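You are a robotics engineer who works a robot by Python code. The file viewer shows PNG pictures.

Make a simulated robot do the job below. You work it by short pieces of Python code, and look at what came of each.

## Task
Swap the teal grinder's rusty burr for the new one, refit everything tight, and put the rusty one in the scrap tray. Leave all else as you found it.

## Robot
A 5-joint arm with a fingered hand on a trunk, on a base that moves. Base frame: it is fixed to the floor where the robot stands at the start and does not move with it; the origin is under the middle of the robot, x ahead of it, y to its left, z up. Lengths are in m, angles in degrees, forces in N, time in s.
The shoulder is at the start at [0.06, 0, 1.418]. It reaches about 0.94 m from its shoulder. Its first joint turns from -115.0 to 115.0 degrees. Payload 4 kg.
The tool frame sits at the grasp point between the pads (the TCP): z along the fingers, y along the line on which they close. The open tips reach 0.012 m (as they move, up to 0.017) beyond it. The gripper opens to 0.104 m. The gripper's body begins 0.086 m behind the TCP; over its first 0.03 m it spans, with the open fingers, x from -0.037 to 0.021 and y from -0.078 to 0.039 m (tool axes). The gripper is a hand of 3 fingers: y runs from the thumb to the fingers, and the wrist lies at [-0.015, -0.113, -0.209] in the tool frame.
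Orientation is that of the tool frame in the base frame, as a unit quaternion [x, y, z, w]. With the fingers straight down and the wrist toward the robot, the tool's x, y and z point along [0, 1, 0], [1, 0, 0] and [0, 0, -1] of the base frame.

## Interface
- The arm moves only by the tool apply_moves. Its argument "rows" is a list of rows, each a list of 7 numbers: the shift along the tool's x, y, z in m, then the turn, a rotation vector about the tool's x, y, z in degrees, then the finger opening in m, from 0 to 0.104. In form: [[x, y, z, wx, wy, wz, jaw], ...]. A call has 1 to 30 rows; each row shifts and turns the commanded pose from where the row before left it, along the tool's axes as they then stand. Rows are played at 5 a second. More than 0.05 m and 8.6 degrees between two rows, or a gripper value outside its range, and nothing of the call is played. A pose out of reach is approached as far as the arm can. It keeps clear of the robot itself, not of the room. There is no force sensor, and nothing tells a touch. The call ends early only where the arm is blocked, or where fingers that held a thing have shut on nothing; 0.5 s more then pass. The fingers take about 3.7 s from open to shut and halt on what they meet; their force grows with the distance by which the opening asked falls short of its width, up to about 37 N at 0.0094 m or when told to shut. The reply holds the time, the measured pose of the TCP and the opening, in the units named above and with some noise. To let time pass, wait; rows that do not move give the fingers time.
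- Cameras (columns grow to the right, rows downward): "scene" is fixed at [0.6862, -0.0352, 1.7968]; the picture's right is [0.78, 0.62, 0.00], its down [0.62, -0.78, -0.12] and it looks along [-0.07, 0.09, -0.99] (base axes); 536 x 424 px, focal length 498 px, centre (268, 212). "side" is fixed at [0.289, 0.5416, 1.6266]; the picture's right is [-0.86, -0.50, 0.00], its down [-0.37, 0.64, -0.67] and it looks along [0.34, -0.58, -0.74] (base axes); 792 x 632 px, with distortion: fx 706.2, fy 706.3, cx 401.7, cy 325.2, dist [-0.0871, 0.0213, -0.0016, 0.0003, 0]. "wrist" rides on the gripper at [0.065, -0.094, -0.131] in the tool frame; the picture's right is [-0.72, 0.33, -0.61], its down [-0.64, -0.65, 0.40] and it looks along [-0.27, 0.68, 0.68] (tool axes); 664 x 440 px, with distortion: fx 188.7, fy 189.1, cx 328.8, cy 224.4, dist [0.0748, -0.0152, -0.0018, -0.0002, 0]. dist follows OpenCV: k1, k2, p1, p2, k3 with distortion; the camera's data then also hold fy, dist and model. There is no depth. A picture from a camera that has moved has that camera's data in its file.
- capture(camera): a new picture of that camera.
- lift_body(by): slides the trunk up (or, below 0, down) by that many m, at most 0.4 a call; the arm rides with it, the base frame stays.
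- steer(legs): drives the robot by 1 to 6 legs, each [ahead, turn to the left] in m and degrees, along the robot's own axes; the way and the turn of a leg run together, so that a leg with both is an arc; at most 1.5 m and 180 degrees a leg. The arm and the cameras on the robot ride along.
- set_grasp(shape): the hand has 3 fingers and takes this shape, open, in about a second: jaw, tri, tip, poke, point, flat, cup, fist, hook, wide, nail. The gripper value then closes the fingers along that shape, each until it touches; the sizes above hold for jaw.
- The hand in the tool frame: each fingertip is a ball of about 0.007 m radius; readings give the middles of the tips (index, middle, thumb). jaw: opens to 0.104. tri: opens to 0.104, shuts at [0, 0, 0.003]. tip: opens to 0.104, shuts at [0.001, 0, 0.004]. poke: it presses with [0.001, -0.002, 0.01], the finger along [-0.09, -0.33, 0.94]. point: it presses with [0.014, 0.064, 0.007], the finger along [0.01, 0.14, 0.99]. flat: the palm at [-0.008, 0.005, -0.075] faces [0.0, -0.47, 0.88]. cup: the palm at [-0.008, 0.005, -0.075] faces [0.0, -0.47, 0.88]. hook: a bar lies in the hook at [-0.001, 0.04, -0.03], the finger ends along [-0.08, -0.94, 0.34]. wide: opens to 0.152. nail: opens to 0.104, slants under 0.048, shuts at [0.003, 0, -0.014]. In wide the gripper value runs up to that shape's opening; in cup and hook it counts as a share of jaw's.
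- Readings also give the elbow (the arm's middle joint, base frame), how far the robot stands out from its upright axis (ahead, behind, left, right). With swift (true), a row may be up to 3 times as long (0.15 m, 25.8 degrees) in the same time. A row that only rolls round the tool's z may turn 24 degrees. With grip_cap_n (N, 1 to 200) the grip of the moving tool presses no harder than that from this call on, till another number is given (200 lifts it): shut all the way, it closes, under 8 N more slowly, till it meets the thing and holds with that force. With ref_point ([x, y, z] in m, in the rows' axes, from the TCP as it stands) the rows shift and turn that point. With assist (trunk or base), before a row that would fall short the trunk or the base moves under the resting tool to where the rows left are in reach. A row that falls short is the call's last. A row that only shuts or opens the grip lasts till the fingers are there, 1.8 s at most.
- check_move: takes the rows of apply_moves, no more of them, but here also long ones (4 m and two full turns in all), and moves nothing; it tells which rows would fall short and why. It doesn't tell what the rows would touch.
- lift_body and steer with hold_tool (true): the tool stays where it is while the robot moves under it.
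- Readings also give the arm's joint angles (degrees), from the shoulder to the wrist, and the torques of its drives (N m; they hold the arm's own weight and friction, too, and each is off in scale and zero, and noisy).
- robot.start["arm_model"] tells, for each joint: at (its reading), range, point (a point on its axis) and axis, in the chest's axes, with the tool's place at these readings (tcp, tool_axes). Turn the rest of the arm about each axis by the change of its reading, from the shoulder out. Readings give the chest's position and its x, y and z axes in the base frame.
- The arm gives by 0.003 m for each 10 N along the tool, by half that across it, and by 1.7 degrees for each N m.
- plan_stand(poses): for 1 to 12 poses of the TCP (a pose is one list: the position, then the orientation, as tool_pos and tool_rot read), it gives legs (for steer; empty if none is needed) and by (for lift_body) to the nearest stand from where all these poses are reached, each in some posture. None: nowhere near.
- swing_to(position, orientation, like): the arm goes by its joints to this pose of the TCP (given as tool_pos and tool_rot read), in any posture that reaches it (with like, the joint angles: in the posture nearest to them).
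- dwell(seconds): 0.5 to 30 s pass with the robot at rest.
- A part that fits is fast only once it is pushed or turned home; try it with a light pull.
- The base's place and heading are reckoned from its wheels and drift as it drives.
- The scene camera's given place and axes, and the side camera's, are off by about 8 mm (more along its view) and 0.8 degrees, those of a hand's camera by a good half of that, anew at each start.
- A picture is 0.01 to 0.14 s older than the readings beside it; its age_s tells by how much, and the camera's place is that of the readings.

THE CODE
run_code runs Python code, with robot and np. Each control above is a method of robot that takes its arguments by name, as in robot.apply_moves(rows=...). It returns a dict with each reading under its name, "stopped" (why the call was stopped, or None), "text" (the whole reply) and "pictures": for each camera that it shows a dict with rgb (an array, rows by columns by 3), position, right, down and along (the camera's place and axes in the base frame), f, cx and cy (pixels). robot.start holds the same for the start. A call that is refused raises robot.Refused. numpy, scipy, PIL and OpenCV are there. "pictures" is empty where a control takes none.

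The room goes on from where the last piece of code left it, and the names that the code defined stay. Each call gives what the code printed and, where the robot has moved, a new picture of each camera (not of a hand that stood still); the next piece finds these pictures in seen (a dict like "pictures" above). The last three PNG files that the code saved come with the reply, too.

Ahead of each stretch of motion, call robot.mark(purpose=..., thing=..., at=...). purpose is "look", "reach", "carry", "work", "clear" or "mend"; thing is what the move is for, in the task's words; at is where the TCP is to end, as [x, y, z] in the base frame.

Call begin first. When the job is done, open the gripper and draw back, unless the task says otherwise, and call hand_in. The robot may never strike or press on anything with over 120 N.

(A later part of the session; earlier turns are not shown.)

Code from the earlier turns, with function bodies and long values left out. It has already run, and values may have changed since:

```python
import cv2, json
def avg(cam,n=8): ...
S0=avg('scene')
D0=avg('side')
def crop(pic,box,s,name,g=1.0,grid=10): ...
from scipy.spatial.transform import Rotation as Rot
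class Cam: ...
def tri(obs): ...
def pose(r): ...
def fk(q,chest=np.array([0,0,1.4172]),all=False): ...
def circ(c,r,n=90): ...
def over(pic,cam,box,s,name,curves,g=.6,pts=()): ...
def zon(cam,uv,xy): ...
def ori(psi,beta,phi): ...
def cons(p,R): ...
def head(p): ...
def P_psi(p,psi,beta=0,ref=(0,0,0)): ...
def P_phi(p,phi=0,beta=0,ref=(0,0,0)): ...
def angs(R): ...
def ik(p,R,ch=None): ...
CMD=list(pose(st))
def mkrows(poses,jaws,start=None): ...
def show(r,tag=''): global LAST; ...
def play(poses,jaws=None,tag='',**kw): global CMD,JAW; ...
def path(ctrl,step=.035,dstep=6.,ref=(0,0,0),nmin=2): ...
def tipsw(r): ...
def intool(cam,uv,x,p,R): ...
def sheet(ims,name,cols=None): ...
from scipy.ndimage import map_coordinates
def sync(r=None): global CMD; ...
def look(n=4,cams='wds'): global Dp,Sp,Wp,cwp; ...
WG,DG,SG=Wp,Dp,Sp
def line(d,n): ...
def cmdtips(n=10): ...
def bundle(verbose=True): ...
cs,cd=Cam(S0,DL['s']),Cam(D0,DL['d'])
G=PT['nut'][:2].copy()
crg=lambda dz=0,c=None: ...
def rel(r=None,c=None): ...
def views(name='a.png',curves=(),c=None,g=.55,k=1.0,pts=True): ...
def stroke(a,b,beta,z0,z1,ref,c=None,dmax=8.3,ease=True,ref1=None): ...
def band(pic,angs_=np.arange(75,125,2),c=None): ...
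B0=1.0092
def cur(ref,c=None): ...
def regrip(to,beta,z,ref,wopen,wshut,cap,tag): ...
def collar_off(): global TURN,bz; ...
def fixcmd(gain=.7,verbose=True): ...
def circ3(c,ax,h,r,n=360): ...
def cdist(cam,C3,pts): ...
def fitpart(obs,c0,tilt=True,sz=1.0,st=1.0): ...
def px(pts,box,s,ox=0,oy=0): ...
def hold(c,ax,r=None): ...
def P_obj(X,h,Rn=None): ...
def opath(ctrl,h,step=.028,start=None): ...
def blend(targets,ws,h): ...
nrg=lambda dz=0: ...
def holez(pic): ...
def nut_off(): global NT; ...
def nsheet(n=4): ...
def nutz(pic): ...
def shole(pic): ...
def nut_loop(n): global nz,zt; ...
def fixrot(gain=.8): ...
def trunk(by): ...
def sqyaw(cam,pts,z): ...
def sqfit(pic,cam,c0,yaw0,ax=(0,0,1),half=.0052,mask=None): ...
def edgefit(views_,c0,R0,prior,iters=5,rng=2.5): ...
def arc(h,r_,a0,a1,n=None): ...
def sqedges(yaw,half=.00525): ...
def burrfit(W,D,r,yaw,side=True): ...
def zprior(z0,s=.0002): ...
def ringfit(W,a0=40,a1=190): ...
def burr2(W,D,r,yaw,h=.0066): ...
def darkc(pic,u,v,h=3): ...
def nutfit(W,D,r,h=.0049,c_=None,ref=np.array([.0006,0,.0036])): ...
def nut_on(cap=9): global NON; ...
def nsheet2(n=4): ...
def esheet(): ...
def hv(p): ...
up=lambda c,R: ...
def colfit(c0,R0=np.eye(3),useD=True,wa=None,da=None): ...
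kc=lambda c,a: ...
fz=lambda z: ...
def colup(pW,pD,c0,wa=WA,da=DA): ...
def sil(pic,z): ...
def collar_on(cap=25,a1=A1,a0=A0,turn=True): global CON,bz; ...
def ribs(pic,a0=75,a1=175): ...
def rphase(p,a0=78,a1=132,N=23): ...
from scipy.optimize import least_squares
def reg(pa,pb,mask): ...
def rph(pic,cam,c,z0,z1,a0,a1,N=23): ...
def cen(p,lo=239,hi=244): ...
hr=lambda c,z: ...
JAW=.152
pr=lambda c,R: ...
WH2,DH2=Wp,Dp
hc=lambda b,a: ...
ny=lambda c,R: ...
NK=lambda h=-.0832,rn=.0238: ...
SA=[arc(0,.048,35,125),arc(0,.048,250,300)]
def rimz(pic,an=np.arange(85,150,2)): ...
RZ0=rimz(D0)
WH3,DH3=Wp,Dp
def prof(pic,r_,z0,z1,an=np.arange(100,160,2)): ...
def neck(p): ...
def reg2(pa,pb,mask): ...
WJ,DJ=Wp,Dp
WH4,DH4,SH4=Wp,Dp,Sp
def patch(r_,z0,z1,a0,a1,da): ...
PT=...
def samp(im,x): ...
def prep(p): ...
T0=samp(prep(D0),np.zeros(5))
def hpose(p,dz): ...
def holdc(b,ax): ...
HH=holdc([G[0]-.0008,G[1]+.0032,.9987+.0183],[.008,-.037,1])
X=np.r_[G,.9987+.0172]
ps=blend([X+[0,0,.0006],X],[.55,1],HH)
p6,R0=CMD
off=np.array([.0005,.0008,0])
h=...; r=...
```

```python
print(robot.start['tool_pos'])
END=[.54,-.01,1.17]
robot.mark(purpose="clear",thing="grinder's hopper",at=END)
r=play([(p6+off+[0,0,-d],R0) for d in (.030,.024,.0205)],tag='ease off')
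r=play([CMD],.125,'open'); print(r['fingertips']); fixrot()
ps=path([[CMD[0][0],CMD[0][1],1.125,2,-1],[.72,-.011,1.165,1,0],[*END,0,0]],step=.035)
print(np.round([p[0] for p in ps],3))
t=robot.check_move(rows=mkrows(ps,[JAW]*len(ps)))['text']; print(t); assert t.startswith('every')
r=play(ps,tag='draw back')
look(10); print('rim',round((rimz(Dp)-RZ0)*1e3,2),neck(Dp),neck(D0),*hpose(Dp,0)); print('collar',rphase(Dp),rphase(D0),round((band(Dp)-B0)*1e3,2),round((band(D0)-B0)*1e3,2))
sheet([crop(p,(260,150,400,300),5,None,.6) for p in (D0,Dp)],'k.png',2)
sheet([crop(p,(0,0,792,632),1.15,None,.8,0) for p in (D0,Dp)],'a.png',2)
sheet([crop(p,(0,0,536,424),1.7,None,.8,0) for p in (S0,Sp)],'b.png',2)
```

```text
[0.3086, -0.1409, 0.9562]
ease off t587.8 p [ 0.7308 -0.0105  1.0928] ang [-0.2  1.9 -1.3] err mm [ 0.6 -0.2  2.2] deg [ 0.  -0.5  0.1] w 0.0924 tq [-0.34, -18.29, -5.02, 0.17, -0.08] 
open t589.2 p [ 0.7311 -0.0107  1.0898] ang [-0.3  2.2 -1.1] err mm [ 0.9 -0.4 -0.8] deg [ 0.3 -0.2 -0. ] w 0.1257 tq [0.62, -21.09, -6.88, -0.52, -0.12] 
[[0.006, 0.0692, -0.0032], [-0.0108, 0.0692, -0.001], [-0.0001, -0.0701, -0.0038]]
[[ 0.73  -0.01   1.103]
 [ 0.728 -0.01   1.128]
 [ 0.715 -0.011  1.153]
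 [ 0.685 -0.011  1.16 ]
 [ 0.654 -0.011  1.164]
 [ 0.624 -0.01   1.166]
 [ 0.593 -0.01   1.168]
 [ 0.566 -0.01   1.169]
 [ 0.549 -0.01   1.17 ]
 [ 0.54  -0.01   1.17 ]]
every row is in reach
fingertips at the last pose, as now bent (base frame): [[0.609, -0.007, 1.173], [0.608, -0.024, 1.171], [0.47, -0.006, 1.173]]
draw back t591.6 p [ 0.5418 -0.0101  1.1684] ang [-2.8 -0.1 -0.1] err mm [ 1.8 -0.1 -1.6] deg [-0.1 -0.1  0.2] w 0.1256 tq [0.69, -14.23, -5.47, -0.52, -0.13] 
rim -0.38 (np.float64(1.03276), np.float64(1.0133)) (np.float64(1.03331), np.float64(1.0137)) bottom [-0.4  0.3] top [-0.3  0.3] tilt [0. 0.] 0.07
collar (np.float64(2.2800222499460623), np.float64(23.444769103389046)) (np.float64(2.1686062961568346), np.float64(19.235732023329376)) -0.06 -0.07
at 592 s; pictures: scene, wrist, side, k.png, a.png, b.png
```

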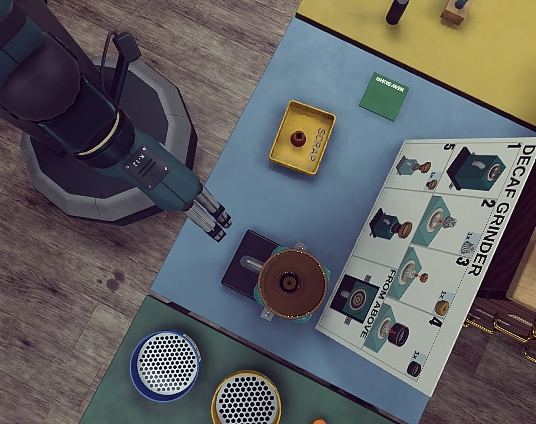

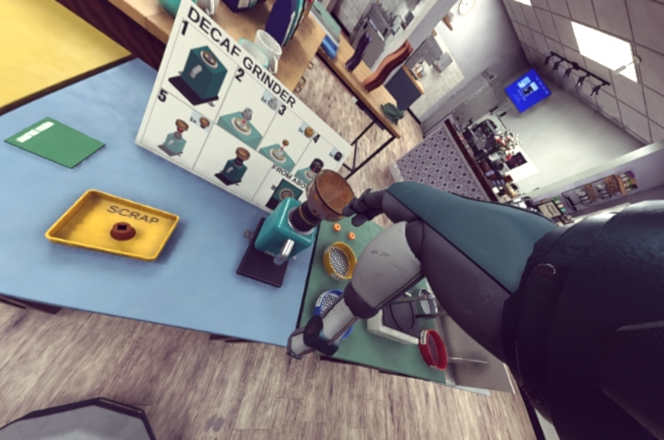

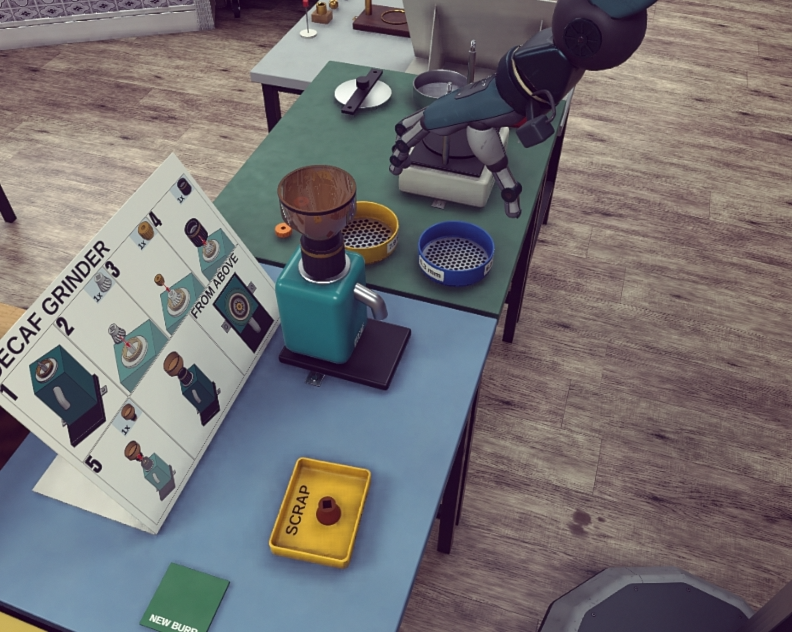

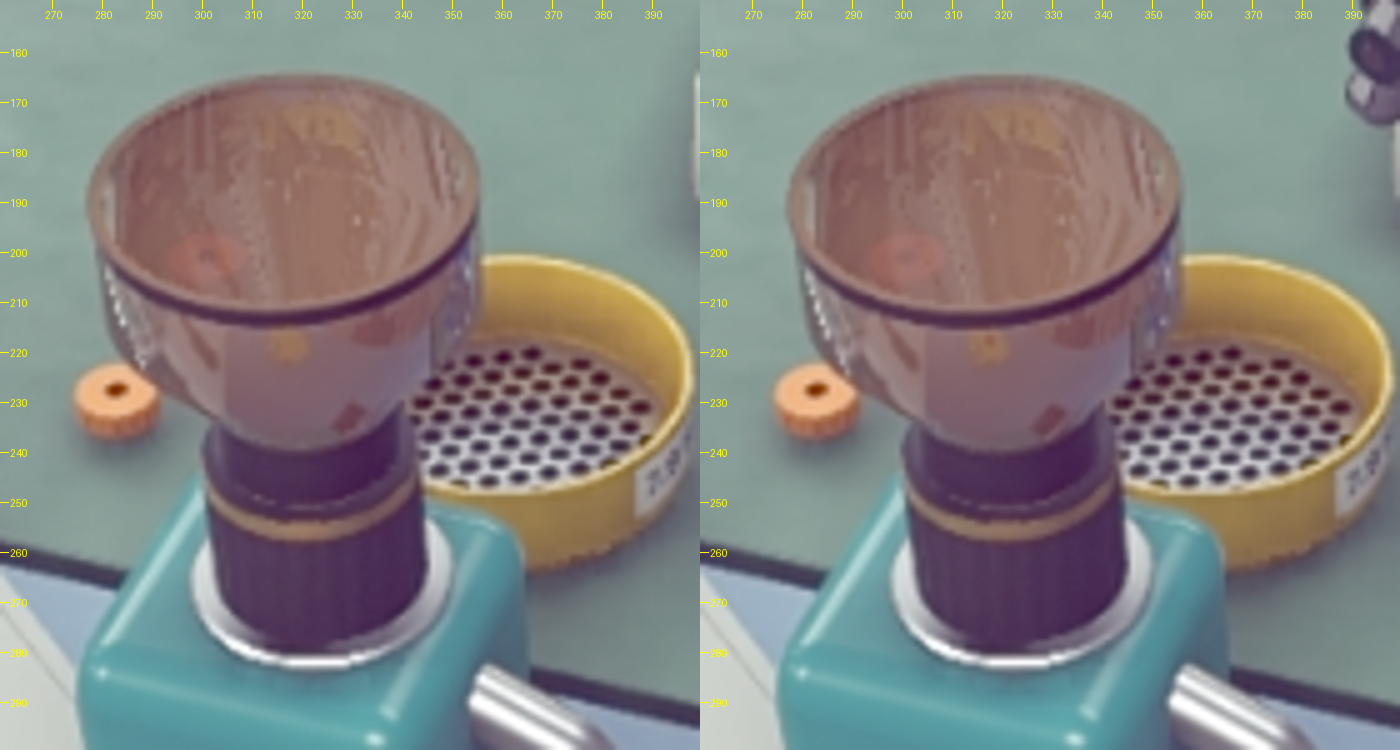

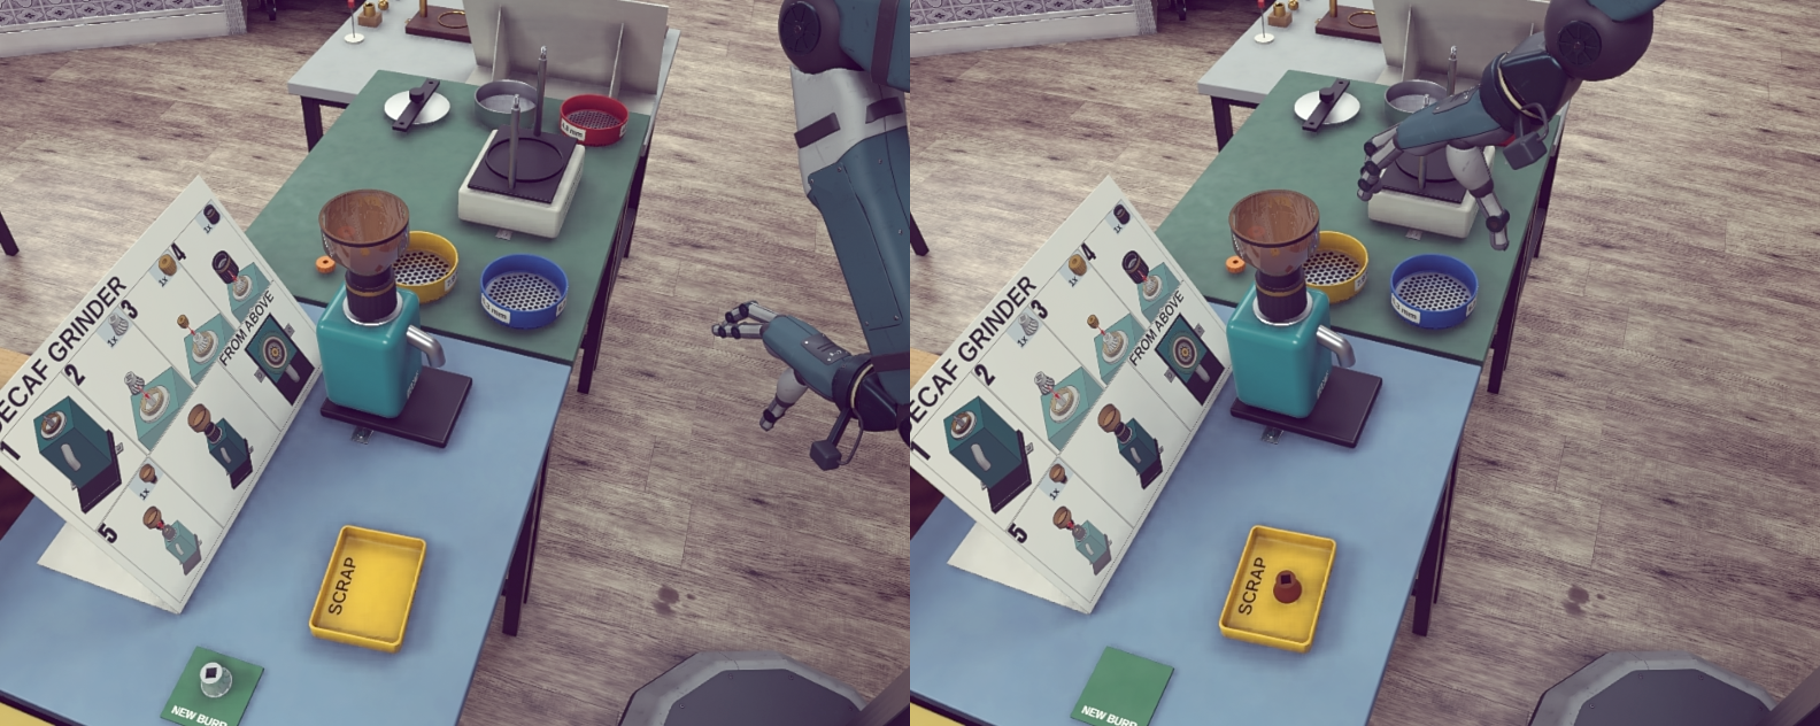

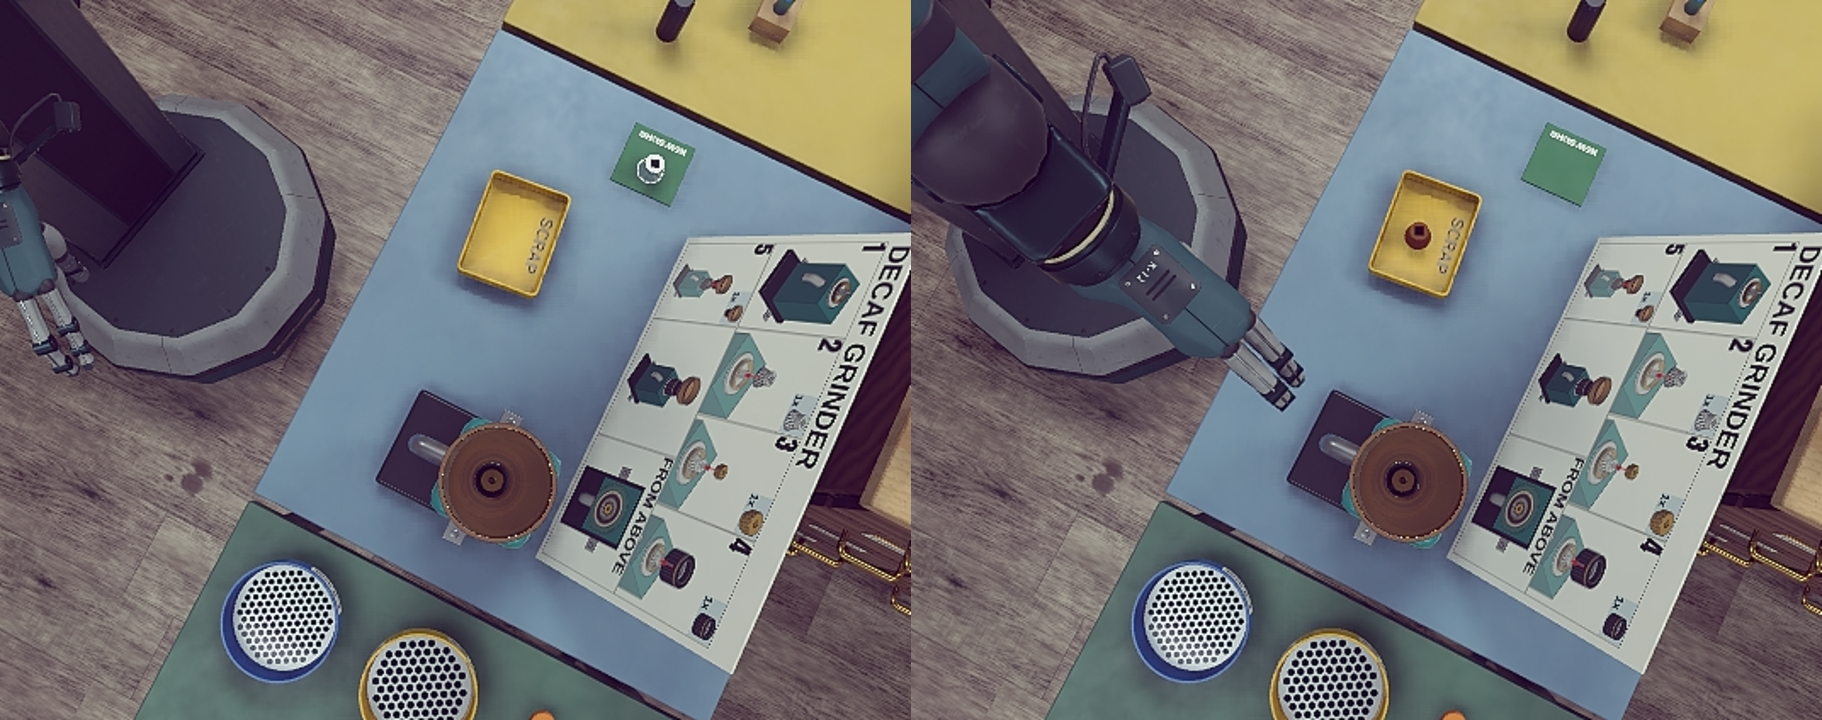

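Request:
hand_in()

```text
Handed in.
```

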